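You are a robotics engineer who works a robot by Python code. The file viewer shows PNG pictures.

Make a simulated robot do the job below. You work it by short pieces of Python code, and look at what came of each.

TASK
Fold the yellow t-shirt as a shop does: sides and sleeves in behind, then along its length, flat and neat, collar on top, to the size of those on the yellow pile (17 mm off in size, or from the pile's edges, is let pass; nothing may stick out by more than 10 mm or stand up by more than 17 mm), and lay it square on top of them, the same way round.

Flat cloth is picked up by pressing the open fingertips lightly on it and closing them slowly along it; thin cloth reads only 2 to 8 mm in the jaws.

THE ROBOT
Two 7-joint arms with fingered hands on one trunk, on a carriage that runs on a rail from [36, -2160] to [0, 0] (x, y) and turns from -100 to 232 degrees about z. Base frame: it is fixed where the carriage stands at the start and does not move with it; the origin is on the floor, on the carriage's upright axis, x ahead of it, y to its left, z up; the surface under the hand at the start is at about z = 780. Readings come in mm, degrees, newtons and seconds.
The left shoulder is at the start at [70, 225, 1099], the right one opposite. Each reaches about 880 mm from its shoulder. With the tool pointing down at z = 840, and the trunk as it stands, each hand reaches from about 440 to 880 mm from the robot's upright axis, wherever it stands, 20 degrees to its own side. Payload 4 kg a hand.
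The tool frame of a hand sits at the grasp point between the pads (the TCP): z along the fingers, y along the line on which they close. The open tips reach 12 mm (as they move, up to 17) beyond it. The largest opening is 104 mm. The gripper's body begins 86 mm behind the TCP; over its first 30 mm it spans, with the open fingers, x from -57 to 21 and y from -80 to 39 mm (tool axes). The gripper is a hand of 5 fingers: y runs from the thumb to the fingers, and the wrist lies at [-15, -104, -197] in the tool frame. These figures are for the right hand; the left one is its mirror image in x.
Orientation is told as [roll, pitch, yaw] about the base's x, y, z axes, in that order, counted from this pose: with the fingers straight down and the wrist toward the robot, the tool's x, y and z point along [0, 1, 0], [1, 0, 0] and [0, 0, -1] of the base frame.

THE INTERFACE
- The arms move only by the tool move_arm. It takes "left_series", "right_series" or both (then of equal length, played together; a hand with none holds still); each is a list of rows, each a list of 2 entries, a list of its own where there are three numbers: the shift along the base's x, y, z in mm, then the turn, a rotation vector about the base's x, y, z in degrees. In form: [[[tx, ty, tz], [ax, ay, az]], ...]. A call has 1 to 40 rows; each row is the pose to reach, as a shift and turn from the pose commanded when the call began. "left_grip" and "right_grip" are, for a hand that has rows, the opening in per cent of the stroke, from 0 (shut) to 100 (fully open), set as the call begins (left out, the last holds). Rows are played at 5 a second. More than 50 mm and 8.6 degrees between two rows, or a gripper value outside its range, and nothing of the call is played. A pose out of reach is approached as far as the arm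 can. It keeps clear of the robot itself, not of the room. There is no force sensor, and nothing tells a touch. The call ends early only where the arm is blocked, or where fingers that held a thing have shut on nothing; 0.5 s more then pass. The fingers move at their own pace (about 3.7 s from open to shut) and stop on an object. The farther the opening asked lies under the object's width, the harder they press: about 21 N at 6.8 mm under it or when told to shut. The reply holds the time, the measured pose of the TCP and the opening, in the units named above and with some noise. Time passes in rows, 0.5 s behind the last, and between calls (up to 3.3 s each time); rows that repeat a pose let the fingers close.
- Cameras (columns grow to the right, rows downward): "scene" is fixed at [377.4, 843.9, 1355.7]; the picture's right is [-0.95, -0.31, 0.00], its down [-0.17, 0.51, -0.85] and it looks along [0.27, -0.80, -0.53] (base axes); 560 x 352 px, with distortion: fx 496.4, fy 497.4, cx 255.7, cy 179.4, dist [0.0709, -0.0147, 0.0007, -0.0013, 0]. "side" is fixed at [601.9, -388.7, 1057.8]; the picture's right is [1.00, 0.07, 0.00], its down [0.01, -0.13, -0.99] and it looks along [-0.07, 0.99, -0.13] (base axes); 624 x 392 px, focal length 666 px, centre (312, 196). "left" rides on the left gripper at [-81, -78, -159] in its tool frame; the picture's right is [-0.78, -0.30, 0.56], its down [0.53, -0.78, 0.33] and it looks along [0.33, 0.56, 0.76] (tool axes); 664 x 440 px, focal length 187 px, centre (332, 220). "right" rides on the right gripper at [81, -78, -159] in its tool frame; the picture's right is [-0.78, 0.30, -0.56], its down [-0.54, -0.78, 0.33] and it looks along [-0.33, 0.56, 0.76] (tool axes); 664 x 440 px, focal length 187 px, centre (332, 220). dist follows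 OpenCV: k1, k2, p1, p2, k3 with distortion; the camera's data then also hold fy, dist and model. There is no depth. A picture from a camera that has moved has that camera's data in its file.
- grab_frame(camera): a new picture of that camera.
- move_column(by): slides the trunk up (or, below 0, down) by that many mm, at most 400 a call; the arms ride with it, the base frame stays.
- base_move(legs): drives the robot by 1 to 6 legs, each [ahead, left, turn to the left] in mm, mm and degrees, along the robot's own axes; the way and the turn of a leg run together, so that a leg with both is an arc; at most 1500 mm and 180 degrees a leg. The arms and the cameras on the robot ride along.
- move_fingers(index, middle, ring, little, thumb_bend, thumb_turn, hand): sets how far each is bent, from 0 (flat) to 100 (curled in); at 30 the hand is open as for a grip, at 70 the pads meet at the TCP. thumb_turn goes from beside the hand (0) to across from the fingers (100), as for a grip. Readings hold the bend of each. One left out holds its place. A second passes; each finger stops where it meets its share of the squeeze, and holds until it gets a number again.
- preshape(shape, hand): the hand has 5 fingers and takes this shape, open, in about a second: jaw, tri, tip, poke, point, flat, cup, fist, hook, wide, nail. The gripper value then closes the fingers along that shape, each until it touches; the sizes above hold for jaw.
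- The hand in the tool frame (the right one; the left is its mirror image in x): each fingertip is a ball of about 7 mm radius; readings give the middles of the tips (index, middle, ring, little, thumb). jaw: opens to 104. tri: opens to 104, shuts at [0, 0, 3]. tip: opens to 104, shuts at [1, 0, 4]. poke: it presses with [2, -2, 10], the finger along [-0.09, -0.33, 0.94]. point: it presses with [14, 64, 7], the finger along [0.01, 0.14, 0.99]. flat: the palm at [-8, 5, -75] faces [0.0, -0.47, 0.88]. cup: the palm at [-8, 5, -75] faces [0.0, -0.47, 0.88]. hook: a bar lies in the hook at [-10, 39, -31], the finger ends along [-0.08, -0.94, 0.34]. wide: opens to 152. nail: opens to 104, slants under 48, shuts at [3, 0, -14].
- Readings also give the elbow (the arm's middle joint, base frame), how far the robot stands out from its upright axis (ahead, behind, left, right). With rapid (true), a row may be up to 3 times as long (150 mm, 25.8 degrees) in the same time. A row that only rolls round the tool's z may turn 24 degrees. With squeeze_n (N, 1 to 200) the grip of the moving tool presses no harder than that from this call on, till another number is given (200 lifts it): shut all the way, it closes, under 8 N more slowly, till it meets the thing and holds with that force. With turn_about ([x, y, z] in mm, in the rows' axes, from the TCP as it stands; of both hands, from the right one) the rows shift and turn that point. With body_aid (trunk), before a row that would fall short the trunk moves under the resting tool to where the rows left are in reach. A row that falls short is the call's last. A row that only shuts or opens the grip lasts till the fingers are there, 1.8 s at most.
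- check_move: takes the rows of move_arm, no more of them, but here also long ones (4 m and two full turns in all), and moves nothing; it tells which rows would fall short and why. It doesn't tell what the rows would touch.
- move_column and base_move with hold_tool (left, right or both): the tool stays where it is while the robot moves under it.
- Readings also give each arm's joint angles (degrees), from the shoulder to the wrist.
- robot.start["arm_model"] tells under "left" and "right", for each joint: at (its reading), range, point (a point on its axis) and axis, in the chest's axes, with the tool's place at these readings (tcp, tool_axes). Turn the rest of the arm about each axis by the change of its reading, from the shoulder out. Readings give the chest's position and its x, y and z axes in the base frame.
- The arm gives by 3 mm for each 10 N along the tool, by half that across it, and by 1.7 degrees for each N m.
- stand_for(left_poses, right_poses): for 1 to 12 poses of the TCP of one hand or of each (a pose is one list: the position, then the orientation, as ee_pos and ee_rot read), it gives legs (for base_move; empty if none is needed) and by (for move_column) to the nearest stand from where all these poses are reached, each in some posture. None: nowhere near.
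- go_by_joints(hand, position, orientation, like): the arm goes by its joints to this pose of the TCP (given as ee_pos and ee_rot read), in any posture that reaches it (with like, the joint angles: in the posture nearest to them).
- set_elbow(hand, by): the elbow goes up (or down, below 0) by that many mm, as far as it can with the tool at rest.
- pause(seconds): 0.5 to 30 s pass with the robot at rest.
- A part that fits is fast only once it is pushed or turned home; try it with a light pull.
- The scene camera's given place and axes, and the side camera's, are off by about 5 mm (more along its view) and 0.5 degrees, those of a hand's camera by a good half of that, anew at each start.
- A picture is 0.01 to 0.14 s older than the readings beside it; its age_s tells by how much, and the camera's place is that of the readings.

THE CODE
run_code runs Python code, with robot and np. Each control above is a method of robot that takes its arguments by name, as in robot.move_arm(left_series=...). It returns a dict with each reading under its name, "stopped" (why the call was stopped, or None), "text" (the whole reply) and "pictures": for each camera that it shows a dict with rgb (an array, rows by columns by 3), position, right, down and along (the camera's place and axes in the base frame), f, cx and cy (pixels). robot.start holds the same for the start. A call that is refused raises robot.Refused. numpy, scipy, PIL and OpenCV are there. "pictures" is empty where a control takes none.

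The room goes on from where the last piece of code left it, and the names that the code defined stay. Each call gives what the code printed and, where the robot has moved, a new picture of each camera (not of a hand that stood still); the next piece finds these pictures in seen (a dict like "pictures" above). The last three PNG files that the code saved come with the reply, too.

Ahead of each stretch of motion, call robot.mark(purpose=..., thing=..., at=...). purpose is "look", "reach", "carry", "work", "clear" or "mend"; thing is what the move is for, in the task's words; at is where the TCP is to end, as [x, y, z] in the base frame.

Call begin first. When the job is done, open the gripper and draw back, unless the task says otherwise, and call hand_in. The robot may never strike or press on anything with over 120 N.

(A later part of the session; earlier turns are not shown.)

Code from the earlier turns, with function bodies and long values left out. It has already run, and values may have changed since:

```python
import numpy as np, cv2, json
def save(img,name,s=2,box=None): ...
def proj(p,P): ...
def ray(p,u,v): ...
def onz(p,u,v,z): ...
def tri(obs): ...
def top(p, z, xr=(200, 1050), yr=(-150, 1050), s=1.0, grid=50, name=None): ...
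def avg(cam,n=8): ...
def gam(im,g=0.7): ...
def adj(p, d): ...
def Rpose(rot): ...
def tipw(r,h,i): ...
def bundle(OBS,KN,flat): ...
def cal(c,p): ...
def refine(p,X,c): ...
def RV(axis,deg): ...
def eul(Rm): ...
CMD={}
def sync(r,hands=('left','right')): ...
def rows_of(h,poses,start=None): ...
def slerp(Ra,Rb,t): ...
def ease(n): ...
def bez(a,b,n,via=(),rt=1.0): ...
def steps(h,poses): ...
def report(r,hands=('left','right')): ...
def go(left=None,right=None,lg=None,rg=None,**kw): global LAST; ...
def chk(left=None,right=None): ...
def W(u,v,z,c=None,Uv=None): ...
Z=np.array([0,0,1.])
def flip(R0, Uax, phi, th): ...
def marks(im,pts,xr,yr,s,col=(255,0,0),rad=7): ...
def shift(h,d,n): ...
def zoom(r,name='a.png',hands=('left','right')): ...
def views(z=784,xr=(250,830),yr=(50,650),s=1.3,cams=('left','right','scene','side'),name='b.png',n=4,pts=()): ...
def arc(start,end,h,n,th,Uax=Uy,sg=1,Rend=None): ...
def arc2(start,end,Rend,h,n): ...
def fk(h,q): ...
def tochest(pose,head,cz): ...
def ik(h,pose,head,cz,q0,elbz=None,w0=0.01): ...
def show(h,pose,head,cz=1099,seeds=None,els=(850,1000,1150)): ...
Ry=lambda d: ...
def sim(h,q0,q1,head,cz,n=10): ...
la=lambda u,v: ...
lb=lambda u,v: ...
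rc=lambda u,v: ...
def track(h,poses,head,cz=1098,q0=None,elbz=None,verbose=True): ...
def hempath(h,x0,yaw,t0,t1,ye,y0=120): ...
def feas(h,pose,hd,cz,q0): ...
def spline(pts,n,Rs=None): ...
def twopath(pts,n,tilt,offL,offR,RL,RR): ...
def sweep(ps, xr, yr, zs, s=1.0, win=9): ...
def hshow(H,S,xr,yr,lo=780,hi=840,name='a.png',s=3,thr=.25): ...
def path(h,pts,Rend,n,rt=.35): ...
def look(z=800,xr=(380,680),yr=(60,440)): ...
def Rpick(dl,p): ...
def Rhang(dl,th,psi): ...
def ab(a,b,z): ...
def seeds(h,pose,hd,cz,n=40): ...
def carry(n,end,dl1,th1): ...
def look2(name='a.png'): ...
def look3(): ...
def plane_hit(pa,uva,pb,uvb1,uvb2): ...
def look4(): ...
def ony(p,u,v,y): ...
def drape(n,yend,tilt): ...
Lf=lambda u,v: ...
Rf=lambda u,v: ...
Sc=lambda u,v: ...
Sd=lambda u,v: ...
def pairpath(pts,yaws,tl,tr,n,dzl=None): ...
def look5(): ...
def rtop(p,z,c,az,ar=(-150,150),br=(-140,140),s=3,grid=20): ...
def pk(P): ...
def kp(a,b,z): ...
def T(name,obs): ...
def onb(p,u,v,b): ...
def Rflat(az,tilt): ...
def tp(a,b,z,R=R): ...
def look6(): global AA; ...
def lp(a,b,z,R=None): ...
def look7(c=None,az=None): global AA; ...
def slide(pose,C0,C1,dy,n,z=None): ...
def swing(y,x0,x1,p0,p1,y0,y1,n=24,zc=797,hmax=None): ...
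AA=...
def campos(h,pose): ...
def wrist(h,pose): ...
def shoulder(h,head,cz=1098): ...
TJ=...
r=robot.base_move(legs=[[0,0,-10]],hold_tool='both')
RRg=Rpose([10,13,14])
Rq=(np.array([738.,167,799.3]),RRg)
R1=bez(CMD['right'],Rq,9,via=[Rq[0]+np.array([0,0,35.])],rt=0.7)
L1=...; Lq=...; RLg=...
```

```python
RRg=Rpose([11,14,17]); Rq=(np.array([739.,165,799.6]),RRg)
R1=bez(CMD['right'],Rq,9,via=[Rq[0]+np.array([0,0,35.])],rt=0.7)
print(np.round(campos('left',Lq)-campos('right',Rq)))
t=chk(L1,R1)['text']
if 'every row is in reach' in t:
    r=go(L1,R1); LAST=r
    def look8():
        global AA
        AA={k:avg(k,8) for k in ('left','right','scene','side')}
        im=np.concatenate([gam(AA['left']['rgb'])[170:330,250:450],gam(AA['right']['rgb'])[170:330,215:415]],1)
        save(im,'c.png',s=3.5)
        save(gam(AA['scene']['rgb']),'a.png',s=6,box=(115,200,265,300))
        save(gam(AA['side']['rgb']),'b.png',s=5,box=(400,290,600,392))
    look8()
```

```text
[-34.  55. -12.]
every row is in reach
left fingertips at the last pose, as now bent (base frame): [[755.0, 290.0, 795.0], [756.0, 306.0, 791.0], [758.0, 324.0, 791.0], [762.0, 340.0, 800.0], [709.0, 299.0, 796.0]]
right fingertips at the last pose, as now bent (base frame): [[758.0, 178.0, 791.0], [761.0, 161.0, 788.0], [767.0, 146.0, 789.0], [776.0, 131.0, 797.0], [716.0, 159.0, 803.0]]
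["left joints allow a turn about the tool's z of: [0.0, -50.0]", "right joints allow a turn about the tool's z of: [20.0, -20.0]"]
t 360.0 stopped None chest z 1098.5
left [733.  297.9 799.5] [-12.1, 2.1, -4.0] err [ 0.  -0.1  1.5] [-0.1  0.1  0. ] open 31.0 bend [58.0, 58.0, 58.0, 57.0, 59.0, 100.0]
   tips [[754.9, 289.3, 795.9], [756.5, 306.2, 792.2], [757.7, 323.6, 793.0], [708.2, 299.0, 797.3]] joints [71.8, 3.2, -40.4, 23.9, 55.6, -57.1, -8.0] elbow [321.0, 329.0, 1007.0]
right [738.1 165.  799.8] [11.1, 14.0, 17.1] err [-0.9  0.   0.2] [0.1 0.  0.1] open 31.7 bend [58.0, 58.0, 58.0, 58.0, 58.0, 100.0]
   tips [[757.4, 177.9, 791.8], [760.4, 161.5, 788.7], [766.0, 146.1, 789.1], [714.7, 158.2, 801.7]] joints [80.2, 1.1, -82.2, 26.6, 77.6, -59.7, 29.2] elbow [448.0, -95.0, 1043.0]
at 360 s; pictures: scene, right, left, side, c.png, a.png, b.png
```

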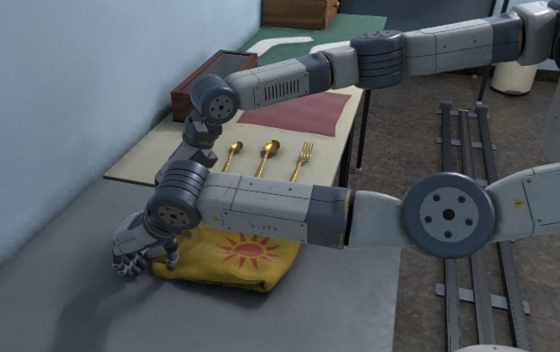

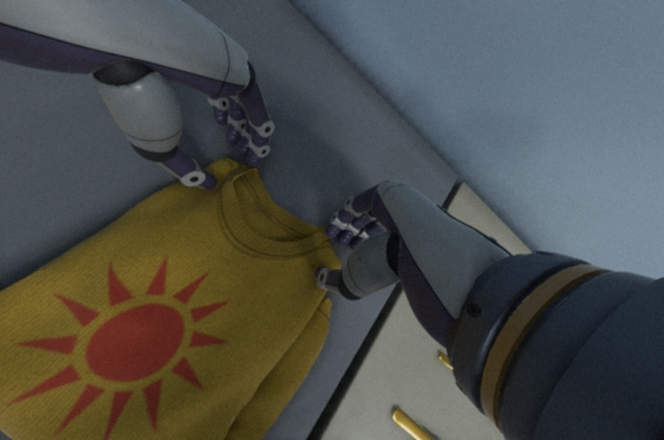

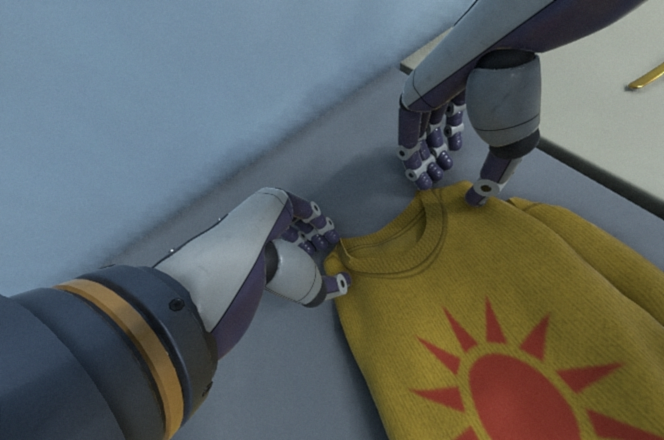

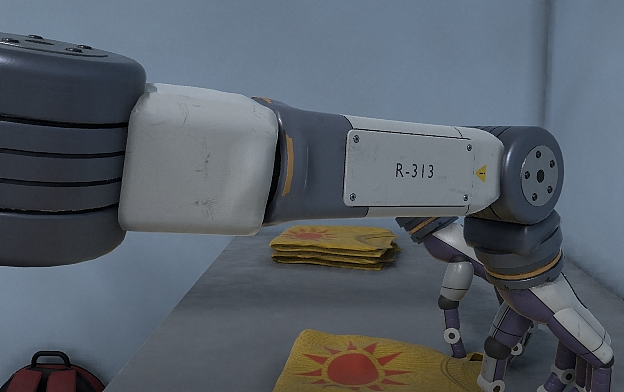

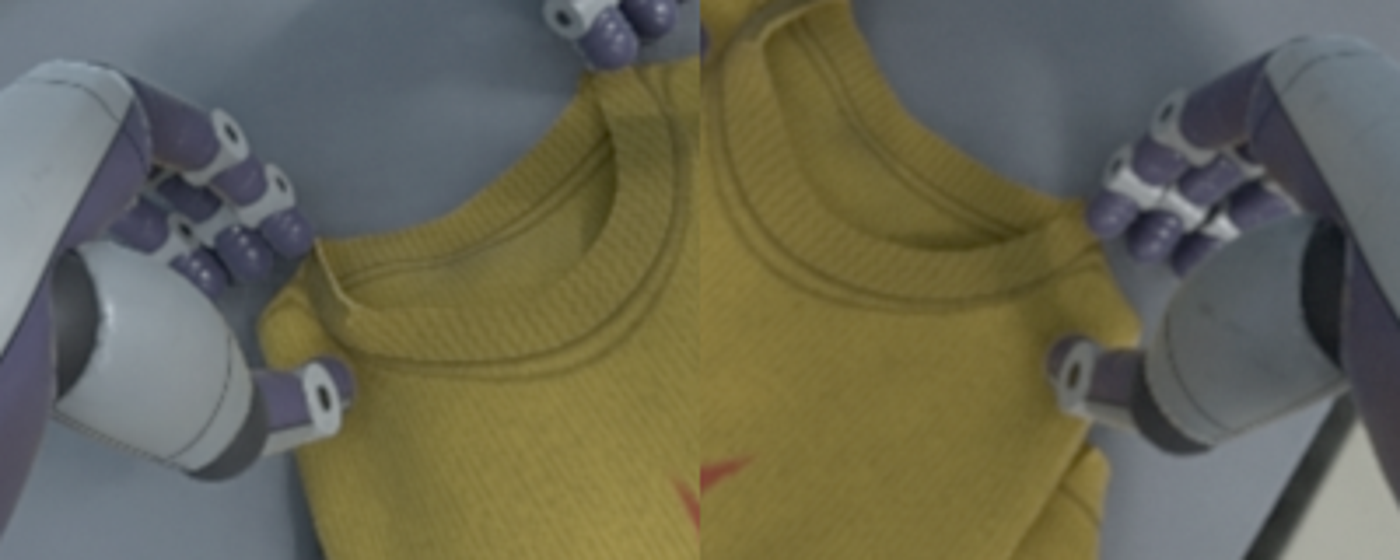

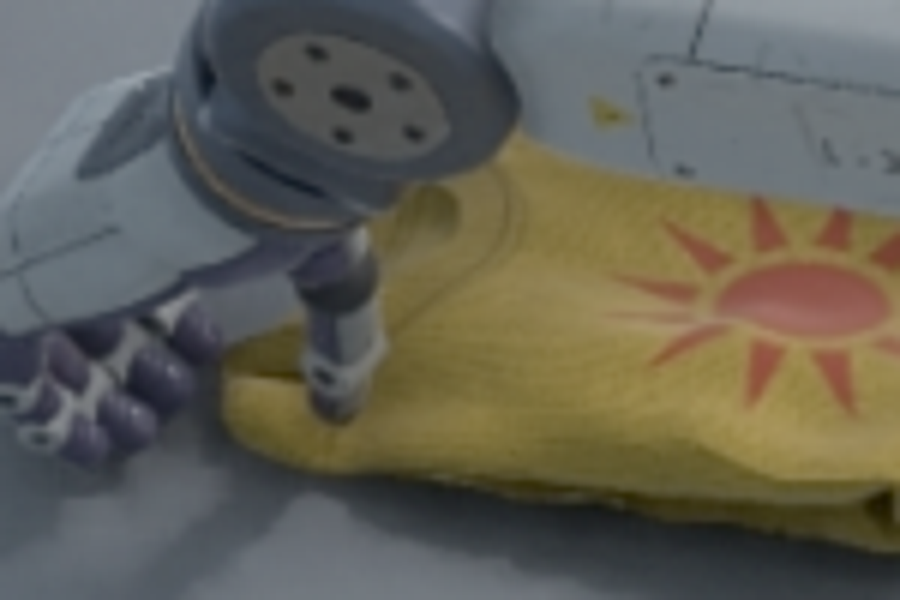

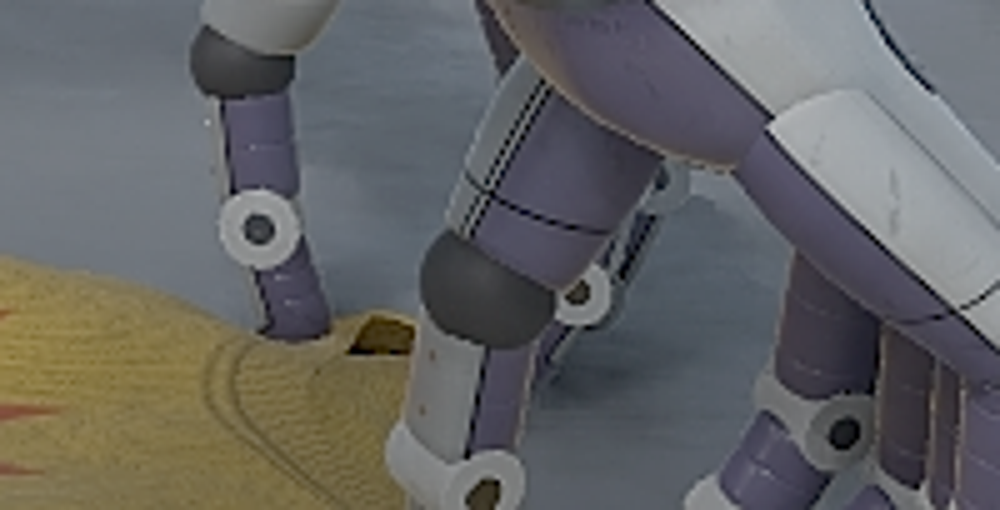

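```python
def closing(h,d,dz,n=5,hold=4):
    p,R=CMD[h]; y=R[:,1].copy(); y[2]=0; y/=np.linalg.norm(y)
    return [(p-y*d*(i/n)+Z*dz*(i/n),R) for i in range(1,n+1)]+[(p-y*d+Z*dz,R)]*hold
L1=closing('left',15,-0.3); R1=closing('right',15,-3.3)
r=go(L1,R1,lg=0,rg=0); LAST=r
look8()
```

```text
["left joints allow a turn about the tool's z of: [20.0, -60.0]", "right joints allow a turn about the tool's z of: [30.0, -40.0]"]
t 362.2 stopped None chest z 1098.5
left [717.8 299.4 800.1] [-12.0, 2.0, -4.0] err [-0.2  0.4  2.4] [-0.  0.  0.] open 0.0 bend [71.0, 70.0, 72.0, 72.0, 70.0, 100.0]
   tips [[718.3, 293.0, 797.8], [721.4, 309.0, 793.0], [720.0, 326.8, 794.8], [711.7, 299.2, 796.8]] joints [67.3, 7.8, -41.2, 36.5, 53.7, -60.4, -2.0] elbow [305.0, 353.0, 981.0]
right [724.6 160.6 797. ] [11.1, 14.0, 17.0] err [-0.1 -0.   0.7] [ 0.1  0.  -0. ] open 0.0 bend [70.0, 69.0, 72.0, 72.0, 70.0, 100.0]
   tips [[724.4, 167.7, 793.8], [729.7, 154.1, 787.5], [729.7, 135.0, 790.8], [719.9, 160.4, 793.9]] joints [79.5, 6.2, -83.5, 37.5, 75.3, -60.2, 35.8] elbow [455.0, -124.0, 1039.0]
at 363 s; pictures: scene, right, left, side, c.png, a.png, b.png
```

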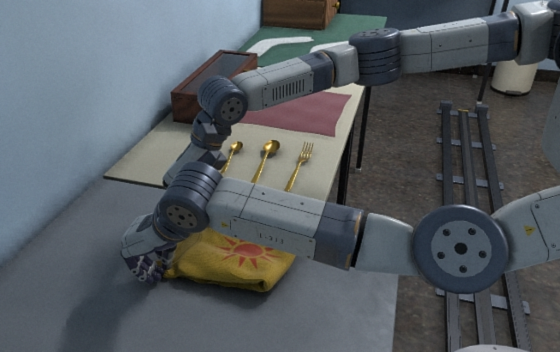

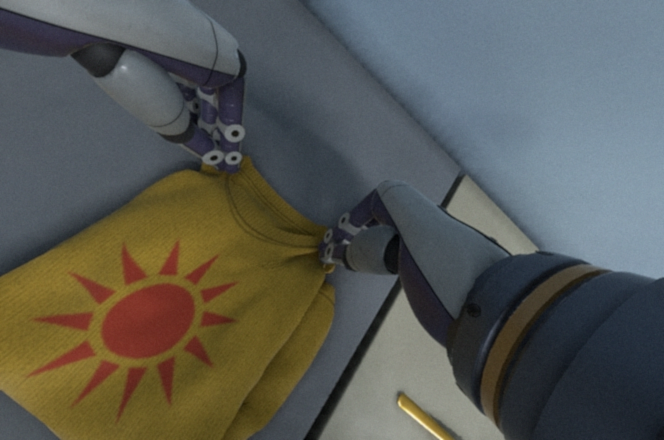

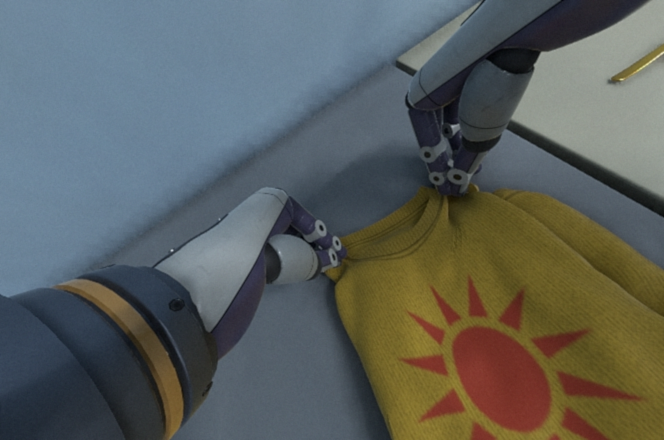

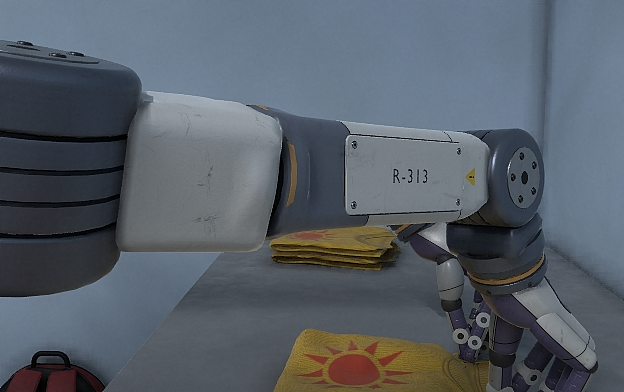

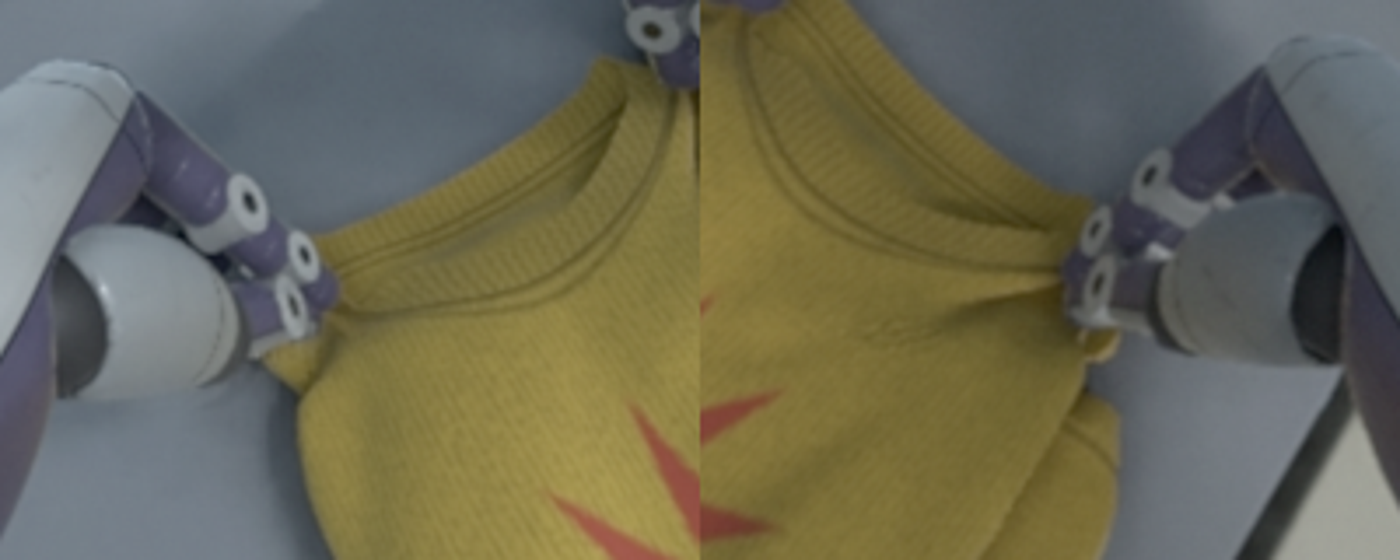

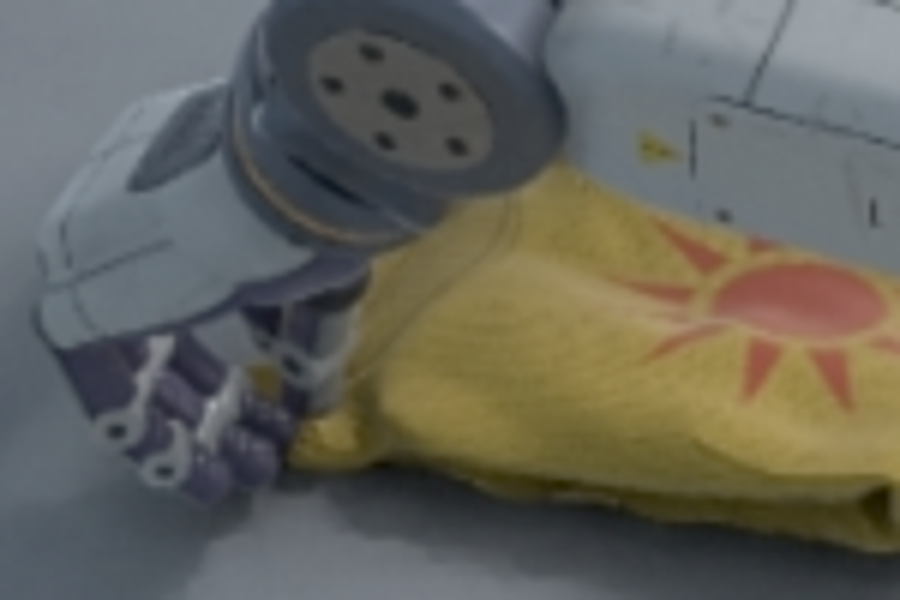

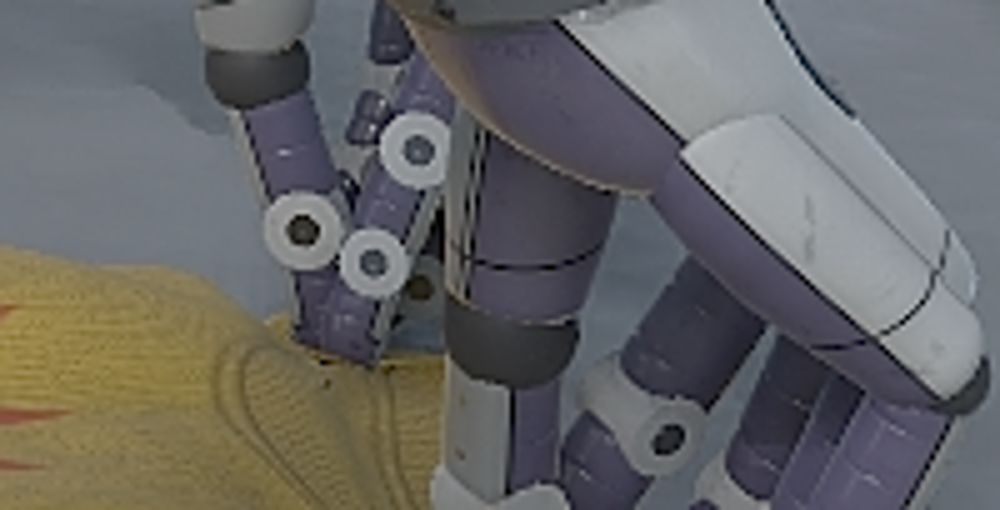

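```python
def swing2(h,cx,rx1,R1_,y1,z1,n=26,hz=None):
    p0,R0=CMD[h]; rx0=p0[0]-cx; out=[]
    for i in range(1,n+1):
        s=i/n; th=np.pi*s
        rr=rx0+(rx1-rx0)*s
        hh=(rr-8) if hz is None else hz
        sr=min(1,s*1.15); sr=sr*sr*(3-2*sr)*0.5+sr*0.5
        out.append((np.array([cx+rr*np.cos(th),p0[1]+(y1-p0[1])*s,p0[2]+(z1-p0[2])*s+hh*np.sin(th)]),slerp(R0,R1_,sr)))
    return out
Ls=swing2('left',535,200,Rpose([-5,-8,-42]),297,803); Rs=swing2('right',535,205,Rpose([5,-6,35]),161,801)
t=chk(Ls,Rs)['text']
for a_,b_ in list(zip(Ls,Rs))[::3]: print(np.round(a_[0]),np.round(b_[0]),np.round(campos('left',a_)-campos('right',b_)))
if 'every row is in reach' in t:
    robot.mark(purpose='mend',thing='yellow t-shirt',at=[335,297,803])
    r=go(Ls[:3],Rs[:3]); LAST=r
    look8()
    save(gam(AA['scene']['rgb']),'a.png',s=5,box=(115,170,325,310))
    save(gam(AA['side']['rgb']),'b.png',s=3,box=(250,230,600,392))
```

```text
every row is in reach
left fingertips at the last pose, as now bent (base frame): [[331.0, 289.0, 800.0], [346.0, 305.0, 797.0], [354.0, 318.0, 801.0], [364.0, 328.0, 811.0], [335.0, 298.0, 800.0]]
right fingertips at the last pose, as now bent (base frame): [[329.0, 168.0, 798.0], [339.0, 157.0, 795.0], [345.0, 139.0, 798.0], [355.0, 126.0, 809.0], [326.0, 160.0, 797.0]]
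[717. 299. 819.] [724. 161. 818.] [-34.  62. -10.]
[699. 299. 881.] [705. 161. 883.] [-31.  69. -12.]
[659. 298. 934.] [664. 161. 937.] [-27.  80. -14.]
[602. 298. 970.] [604. 161. 973.] [-22.  94. -14.]
[535. 298. 984.] [535. 161. 988.] [-16. 110. -13.]
[466. 298. 974.] [464. 161. 978.] [ -9. 126. -11.]
[405. 298. 942.] [402. 161. 944.] [ -3. 141.  -7.]
[360. 297. 890.] [356. 161. 891.] [  1. 152.  -4.]
[337. 297. 826.] [332. 161. 824.] [  2. 153.  -2.]
["left joints allow a turn about the tool's z of: [30.0, -70.0]", "right joints allow a turn about the tool's z of: [40.0, -50.0]"]
t 363.8 stopped None chest z 1097.8
left [708.  299.2 860.6] [-11.7, 1.1, -7.2] err [ 0.   0.4 -0.5] [-0.   0.2  0.2] open 0.0 bend [70.0, 71.0, 72.0, 72.0, 70.0, 100.0]
   tips [[708.9, 290.3, 857.9], [710.1, 311.1, 852.6], [711.8, 326.5, 855.4], [709.0, 300.7, 857.4]] joints [69.0, 11.2, -40.1, 46.0, 54.7, -68.2, -0.5] elbow [300.0, 373.0, 992.0]
right [714.6 160.6 862. ] [10.8, 12.1, 18.6] err [ 0.6 -0.1  0.1] [ 0.1  0.  -0. ] open 0.0 bend [70.0, 69.0, 72.0, 72.0, 70.0, 100.0]
   tips [[714.3, 167.7, 858.8], [720.4, 153.9, 853.9], [720.7, 135.2, 855.9], [709.8, 159.6, 859.0]] joints [85.3, 11.3, -84.8, 49.1, 76.2, -64.5, 40.9] elbow [465.0, -153.0, 1072.0]
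at 364 s; pictures: scene, right, left, side, c.png, a.png, b.png
```

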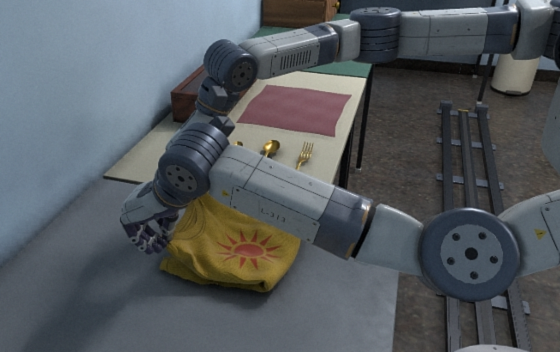

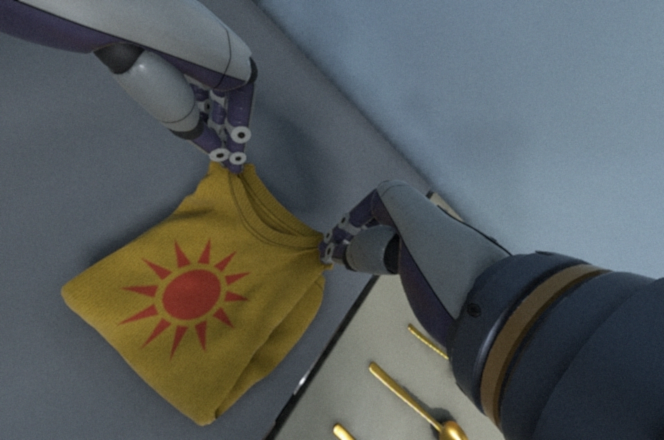

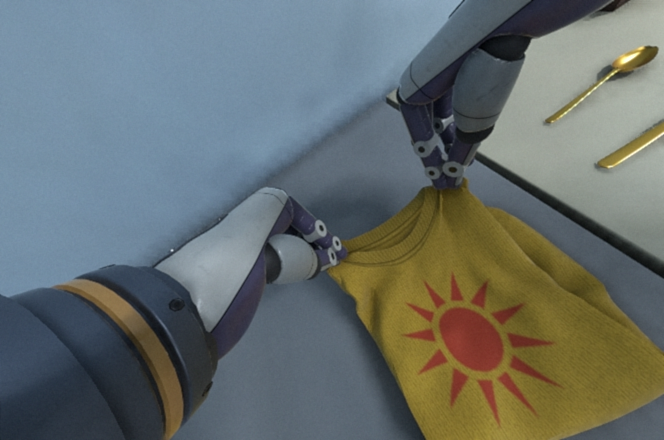

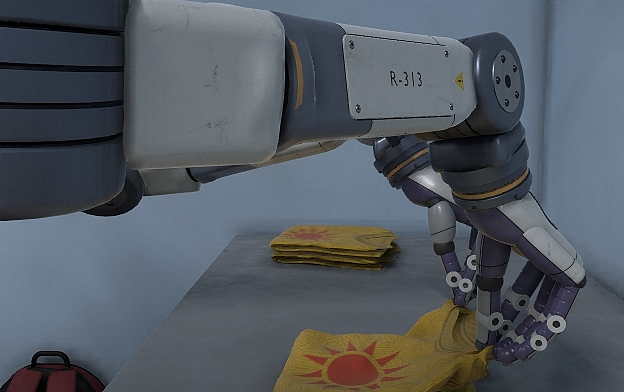

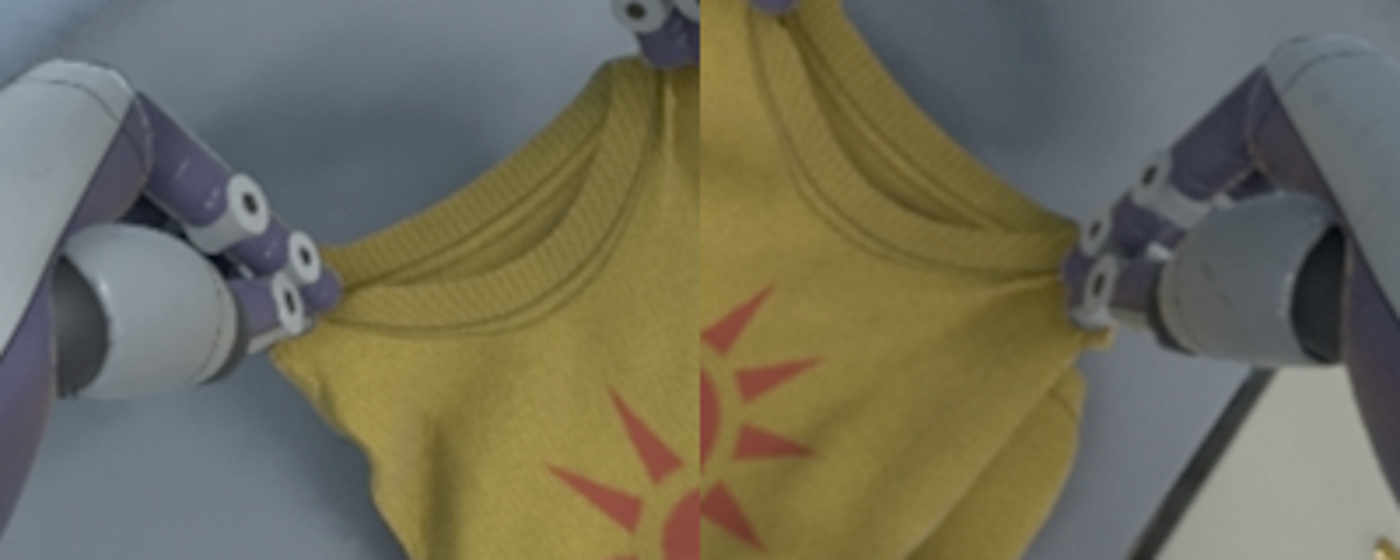

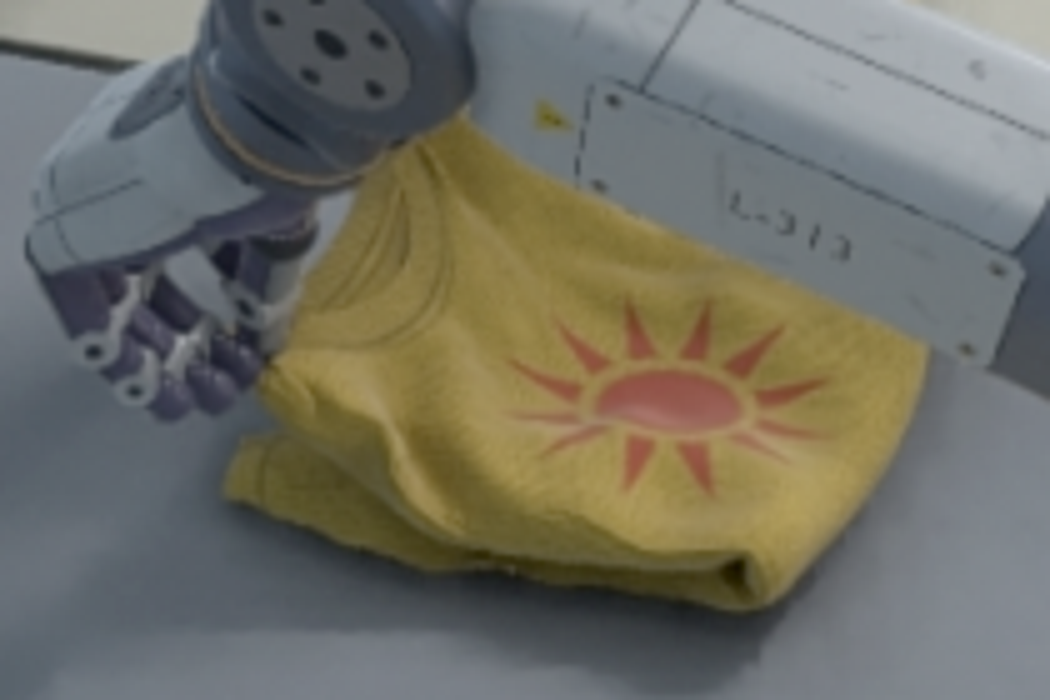

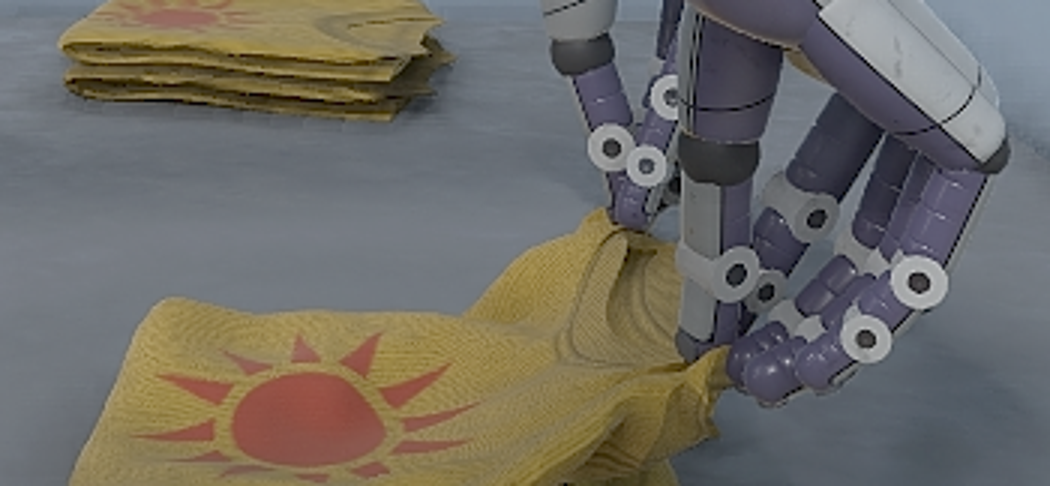

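```python
r=go(Ls[3:13],Rs[3:13]); LAST=r
look8()
save(gam(AA['scene']['rgb']),'a.png',s=4,box=(125,120,385,320))
save(gam(AA['side']['rgb']),'b.png',s=2.5,box=(150,130,550,392))
```

```text
["left joints allow a turn about the tool's z of: [100.0, -190.0]", "right joints allow a turn about the tool's z of: [140.0, -150.0]"]
t 367.2 stopped None chest z 1098.8
left [534.9 298.5 983.9] [-8.6, -4.5, -26.2] err [-0.1  0.5  0. ] [ 0.1 -0.   0.2] open 0.0 bend [70.0, 71.0, 72.0, 72.0, 70.0, 100.0]
   tips [[533.2, 289.8, 980.9], [541.6, 309.1, 976.6], [547.9, 323.1, 980.3], [536.9, 299.6, 981.7]] joints [60.4, 33.3, -31.5, 95.9, 71.4, -88.1, 3.2] elbow [210.0, 477.0, 970.0]
right [535.1 160.8 988. ] [8.2, 2.2, 27.6] err [ 0.1 -0.   0. ] [-0.1  0.3  0.1] open 0.0 bend [70.0, 69.0, 72.0, 72.0, 70.0, 100.0]
   tips [[534.2, 167.9, 984.9], [543.2, 155.5, 980.9], [546.2, 136.9, 982.7], [531.2, 159.2, 984.2]] joints [96.7, 25.8, -83.4, 102.0, 69.1, -76.8, 69.3] elbow [464.0, -239.0, 1138.0]
at 368 s; pictures: scene, right, left, side, c.png, a.png, b.png
```

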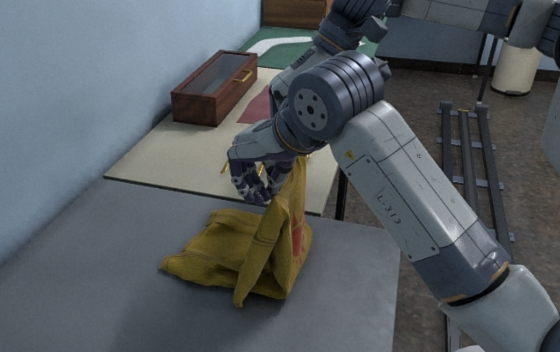

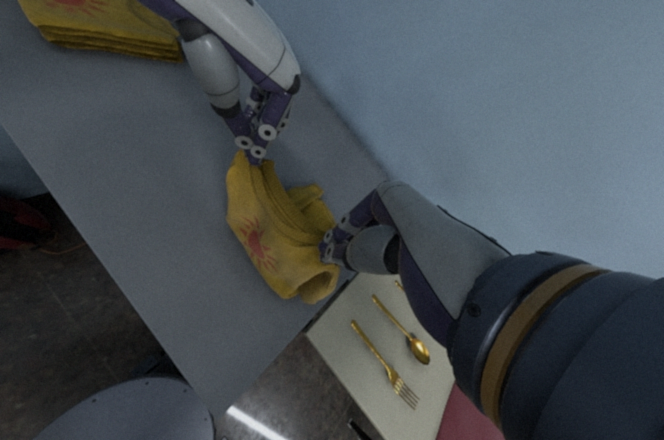

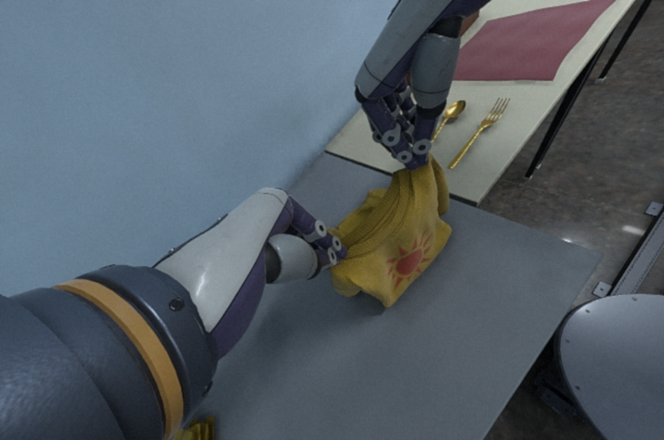

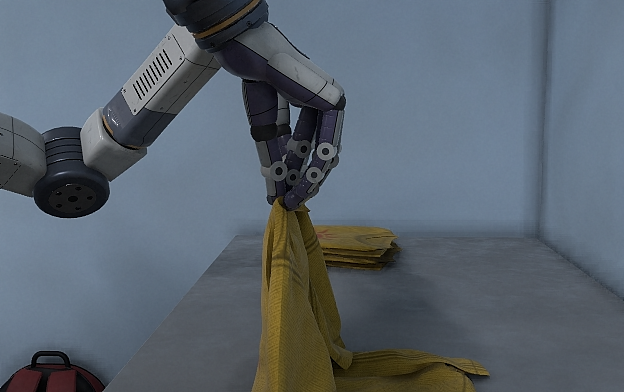

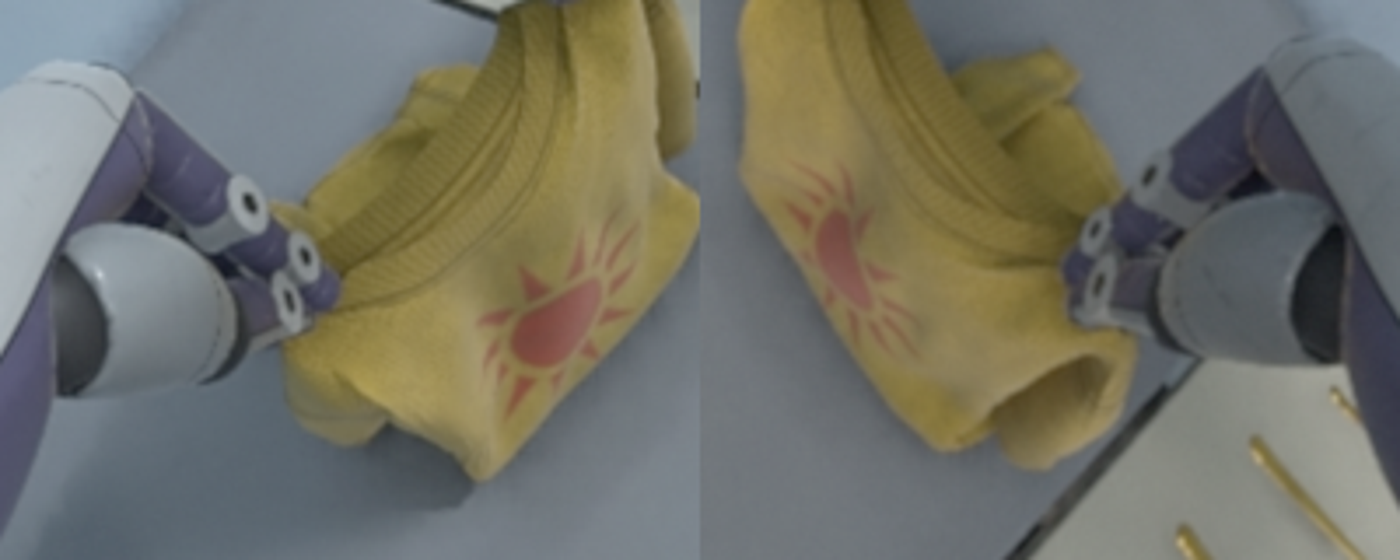

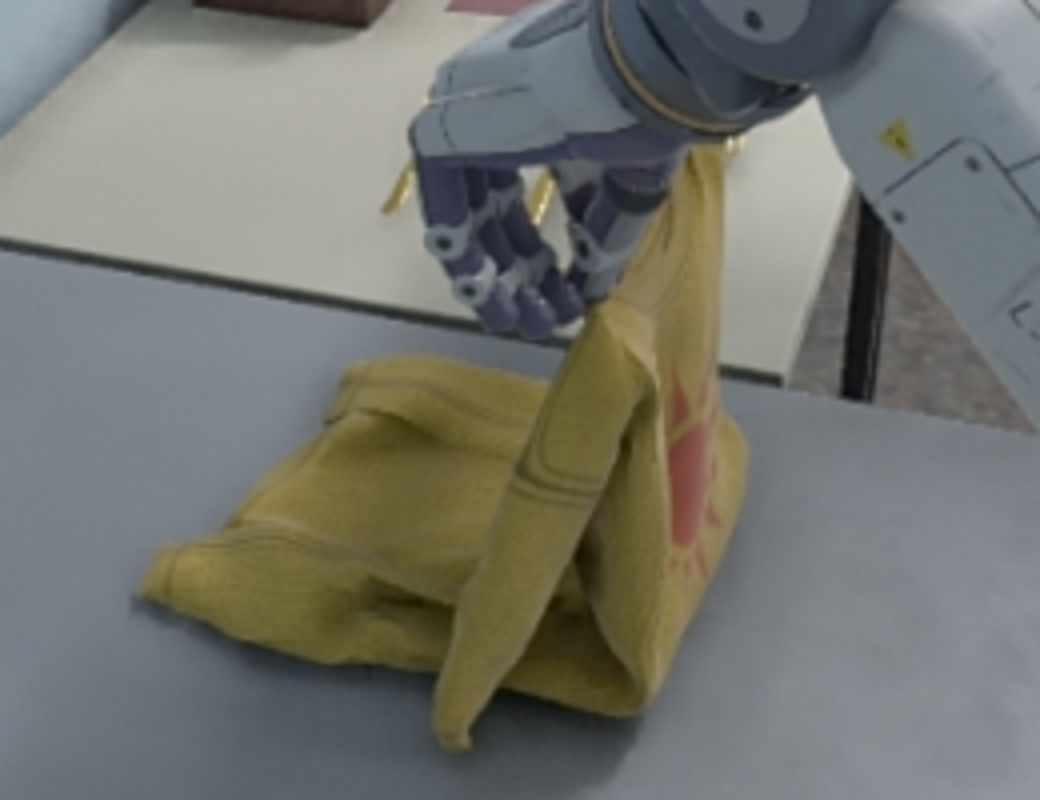

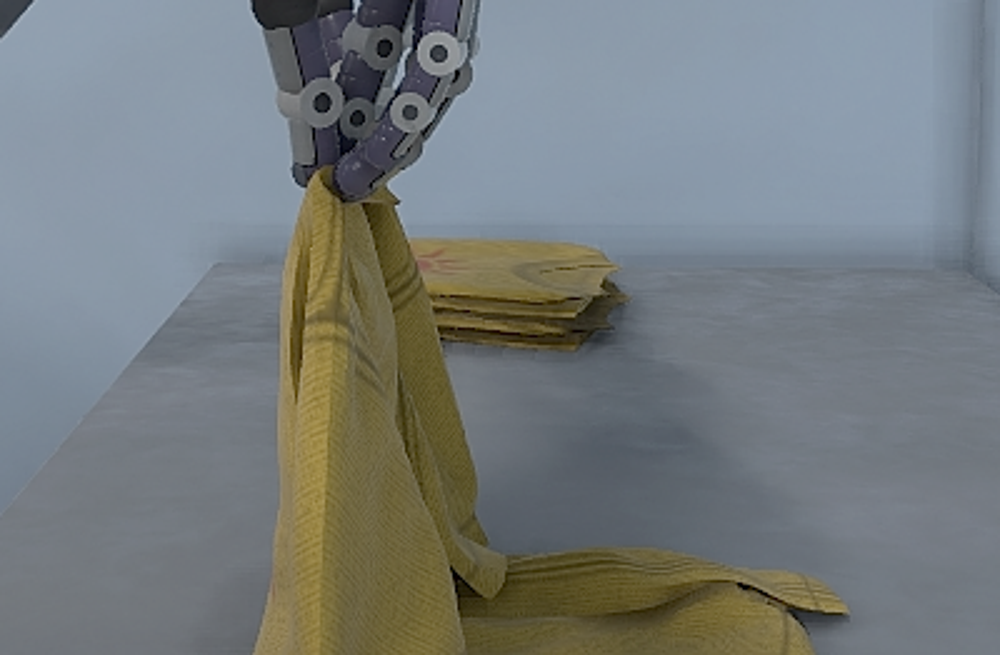

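```python
r=go(Ls[13:],Rs[13:]); LAST=r
AA={k:avg(k,8) for k in ('left','right','scene','side')}
save(gam(AA['scene']['rgb']),'a.png',s=3.5,box=(135,150,455,345))
views(z=786,xr=(290,760),yr=(30,430),s=1.5,cams=('left','right'),name='b.png')
```

```text
["left joints allow a turn about the tool's z of: [190.0, -90.0]", "right joints allow a turn about the tool's z of: [70.0, -160.0]"]
t 371.7 stopped None chest z 1098.6
left [334.9 297.6 803.2] [-4.9, -8.0, -42.0] err [-0.1  0.6  0.2] [ 0.1 -0.1  0. ] open 0.0 bend [70.0, 71.0, 72.0, 72.0, 70.0, 100.0]
   tips [[331.2, 289.7, 799.8], [344.8, 306.0, 796.8], [354.2, 317.9, 801.4], [337.3, 298.2, 801.2]] joints [4.8, 56.2, -12.5, 127.7, 78.0, -63.9, -19.5] elbow [-34.0, 515.0, 908.0]
right [330.  161.  801.1] [4.9, -5.7, 34.9] err [0.  0.  0.1] [-0.3  0.2 -0.1] open 0.0 bend [70.0, 69.0, 72.0, 72.0, 70.0, 100.0]
   tips [[328.7, 168.0, 798.0], [339.7, 156.9, 795.2], [344.7, 138.9, 797.2], [326.9, 159.0, 796.7]] joints [80.4, 13.5, -107.3, 131.2, 27.2, -87.7, 106.7] elbow [462.0, -168.0, 1037.0]
at 372 s; pictures: scene, right, left, side, a.png, b.png
```

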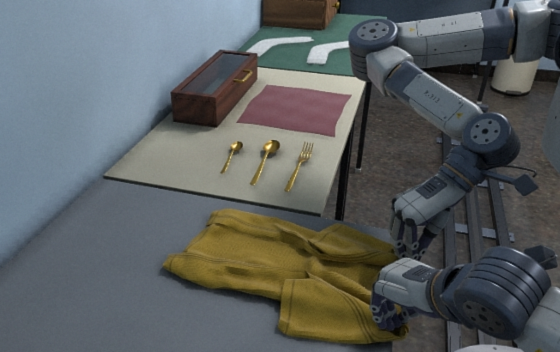

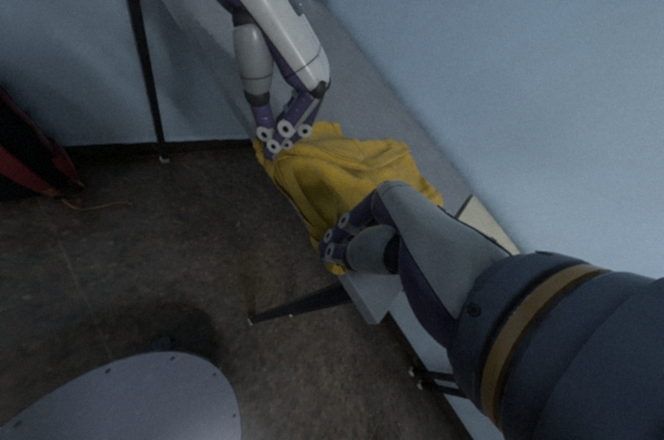

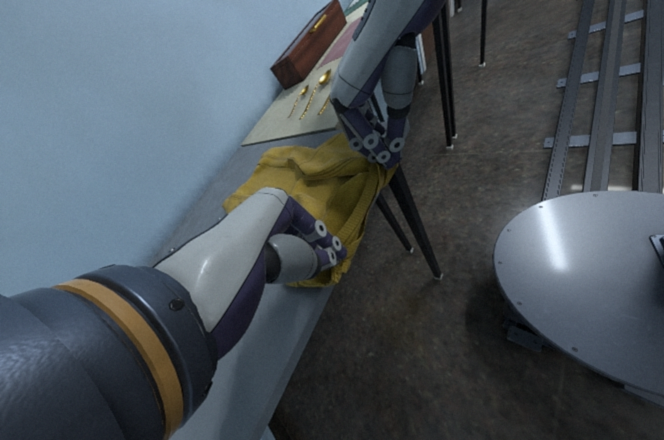

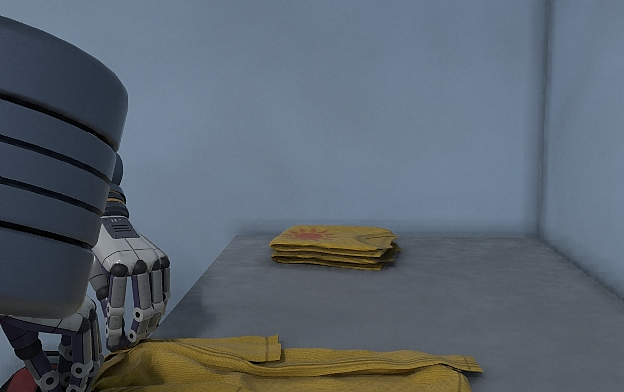

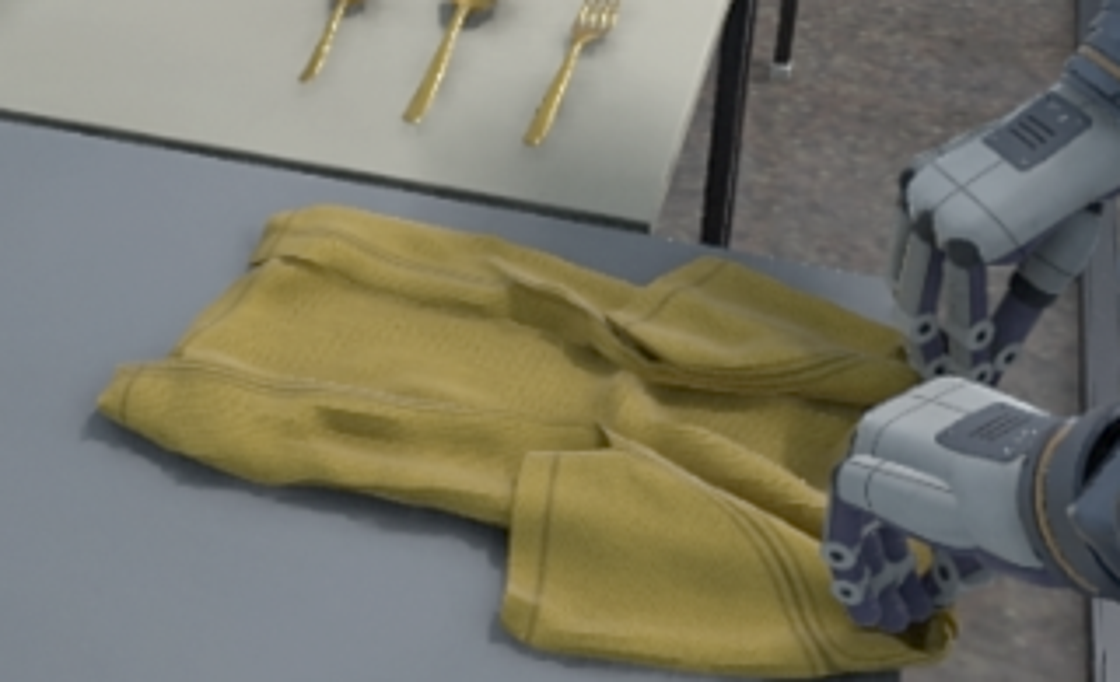

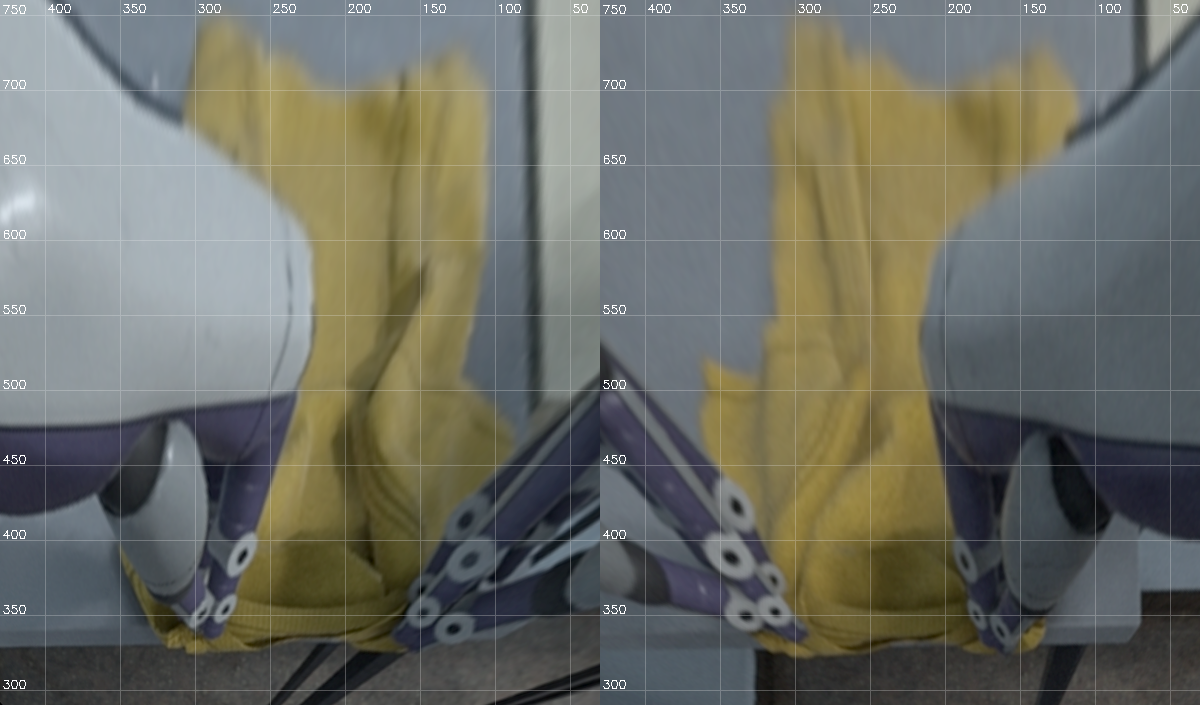

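```python
pl,Rl=CMD['left']; pr,Rr=CMD['right']
Lv=(np.array([470.,390,930]),Rpose([0,0,-5])); Rv=(np.array([470.,70,930]),Rpose([0,0,5]))
L1=[(pl,Rl)]*3+bez((pl,Rl),Lv,11,via=[pl+np.array([0,5,90.])]); R1=[(pr,Rr)]*3+bez((pr,Rr),Rv,11,via=[pr+np.array([0,-5,90.])])
t=chk(L1,R1)['text']
if 'every row is in reach' in t:
    robot.mark(purpose='mend',thing='yellow t-shirt',at=[470,390,930])
    r=go(L1,R1,lg=36,rg=36); LAST=r
    AA={k:avg(k,10) for k in ('left','right','scene','side')}; A60=AA
    save(gam(AA['scene']['rgb']),'a.png',s=3.5,box=(135,170,455,352))
    views(z=788,xr=(290,760),yr=(30,430),s=1.7,cams=('left','right'),name='b.png')
```

```text
every row is in reach
left fingertips at the last pose, as now bent (base frame): [[471.0, 382.0, 926.0], [472.0, 403.0, 925.0], [472.0, 418.0, 930.0], [476.0, 432.0, 942.0], [471.0, 392.0, 928.0]]
right fingertips at the last pose, as now bent (base frame): [[472.0, 76.0, 926.0], [476.0, 61.0, 924.0], [471.0, 43.0, 929.0], [475.0, 28.0, 942.0], [466.0, 70.0, 926.0]]
["left joints allow a turn about the tool's z of: [180.0, -150.0]", "right joints allow a turn about the tool's z of: [80.0, -250.0]"]
t 375.9 stopped None chest z 1097.6
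left [470.  390.5 930.2] [-0.1, 0.1, -5.2] err [0.  0.5 0.2] [-0.1  0.1 -0.2] open 36.7 bend [56.0, 55.0, 56.0, 55.0, 56.0, 100.0]
   tips [[494.9, 382.4, 926.3], [495.6, 398.7, 927.4], [499.4, 416.1, 930.0], [443.8, 392.7, 926.8]] joints [46.8, 46.0, -25.5, 111.7, 57.2, -91.1, 17.2] elbow [125.0, 516.0, 945.0]
right [469.9  70.  930. ] [0.0, 0.1, 5.3] err [-0.1  0.   0. ] [-0.   0.1  0.3] open 38.0 bend [56.0, 56.0, 55.0, 55.0, 55.0, 100.0]
   tips [[494.5, 78.2, 925.9], [497.0, 61.9, 925.7], [498.0, 44.2, 930.2], [442.9, 67.5, 926.8]] joints [92.2, 29.6, -86.4, 124.5, 58.1, -101.4, 100.8] elbow [463.0, -261.0, 1111.0]
at 376 s; pictures: scene, right, left, side, a.png, b.png
```

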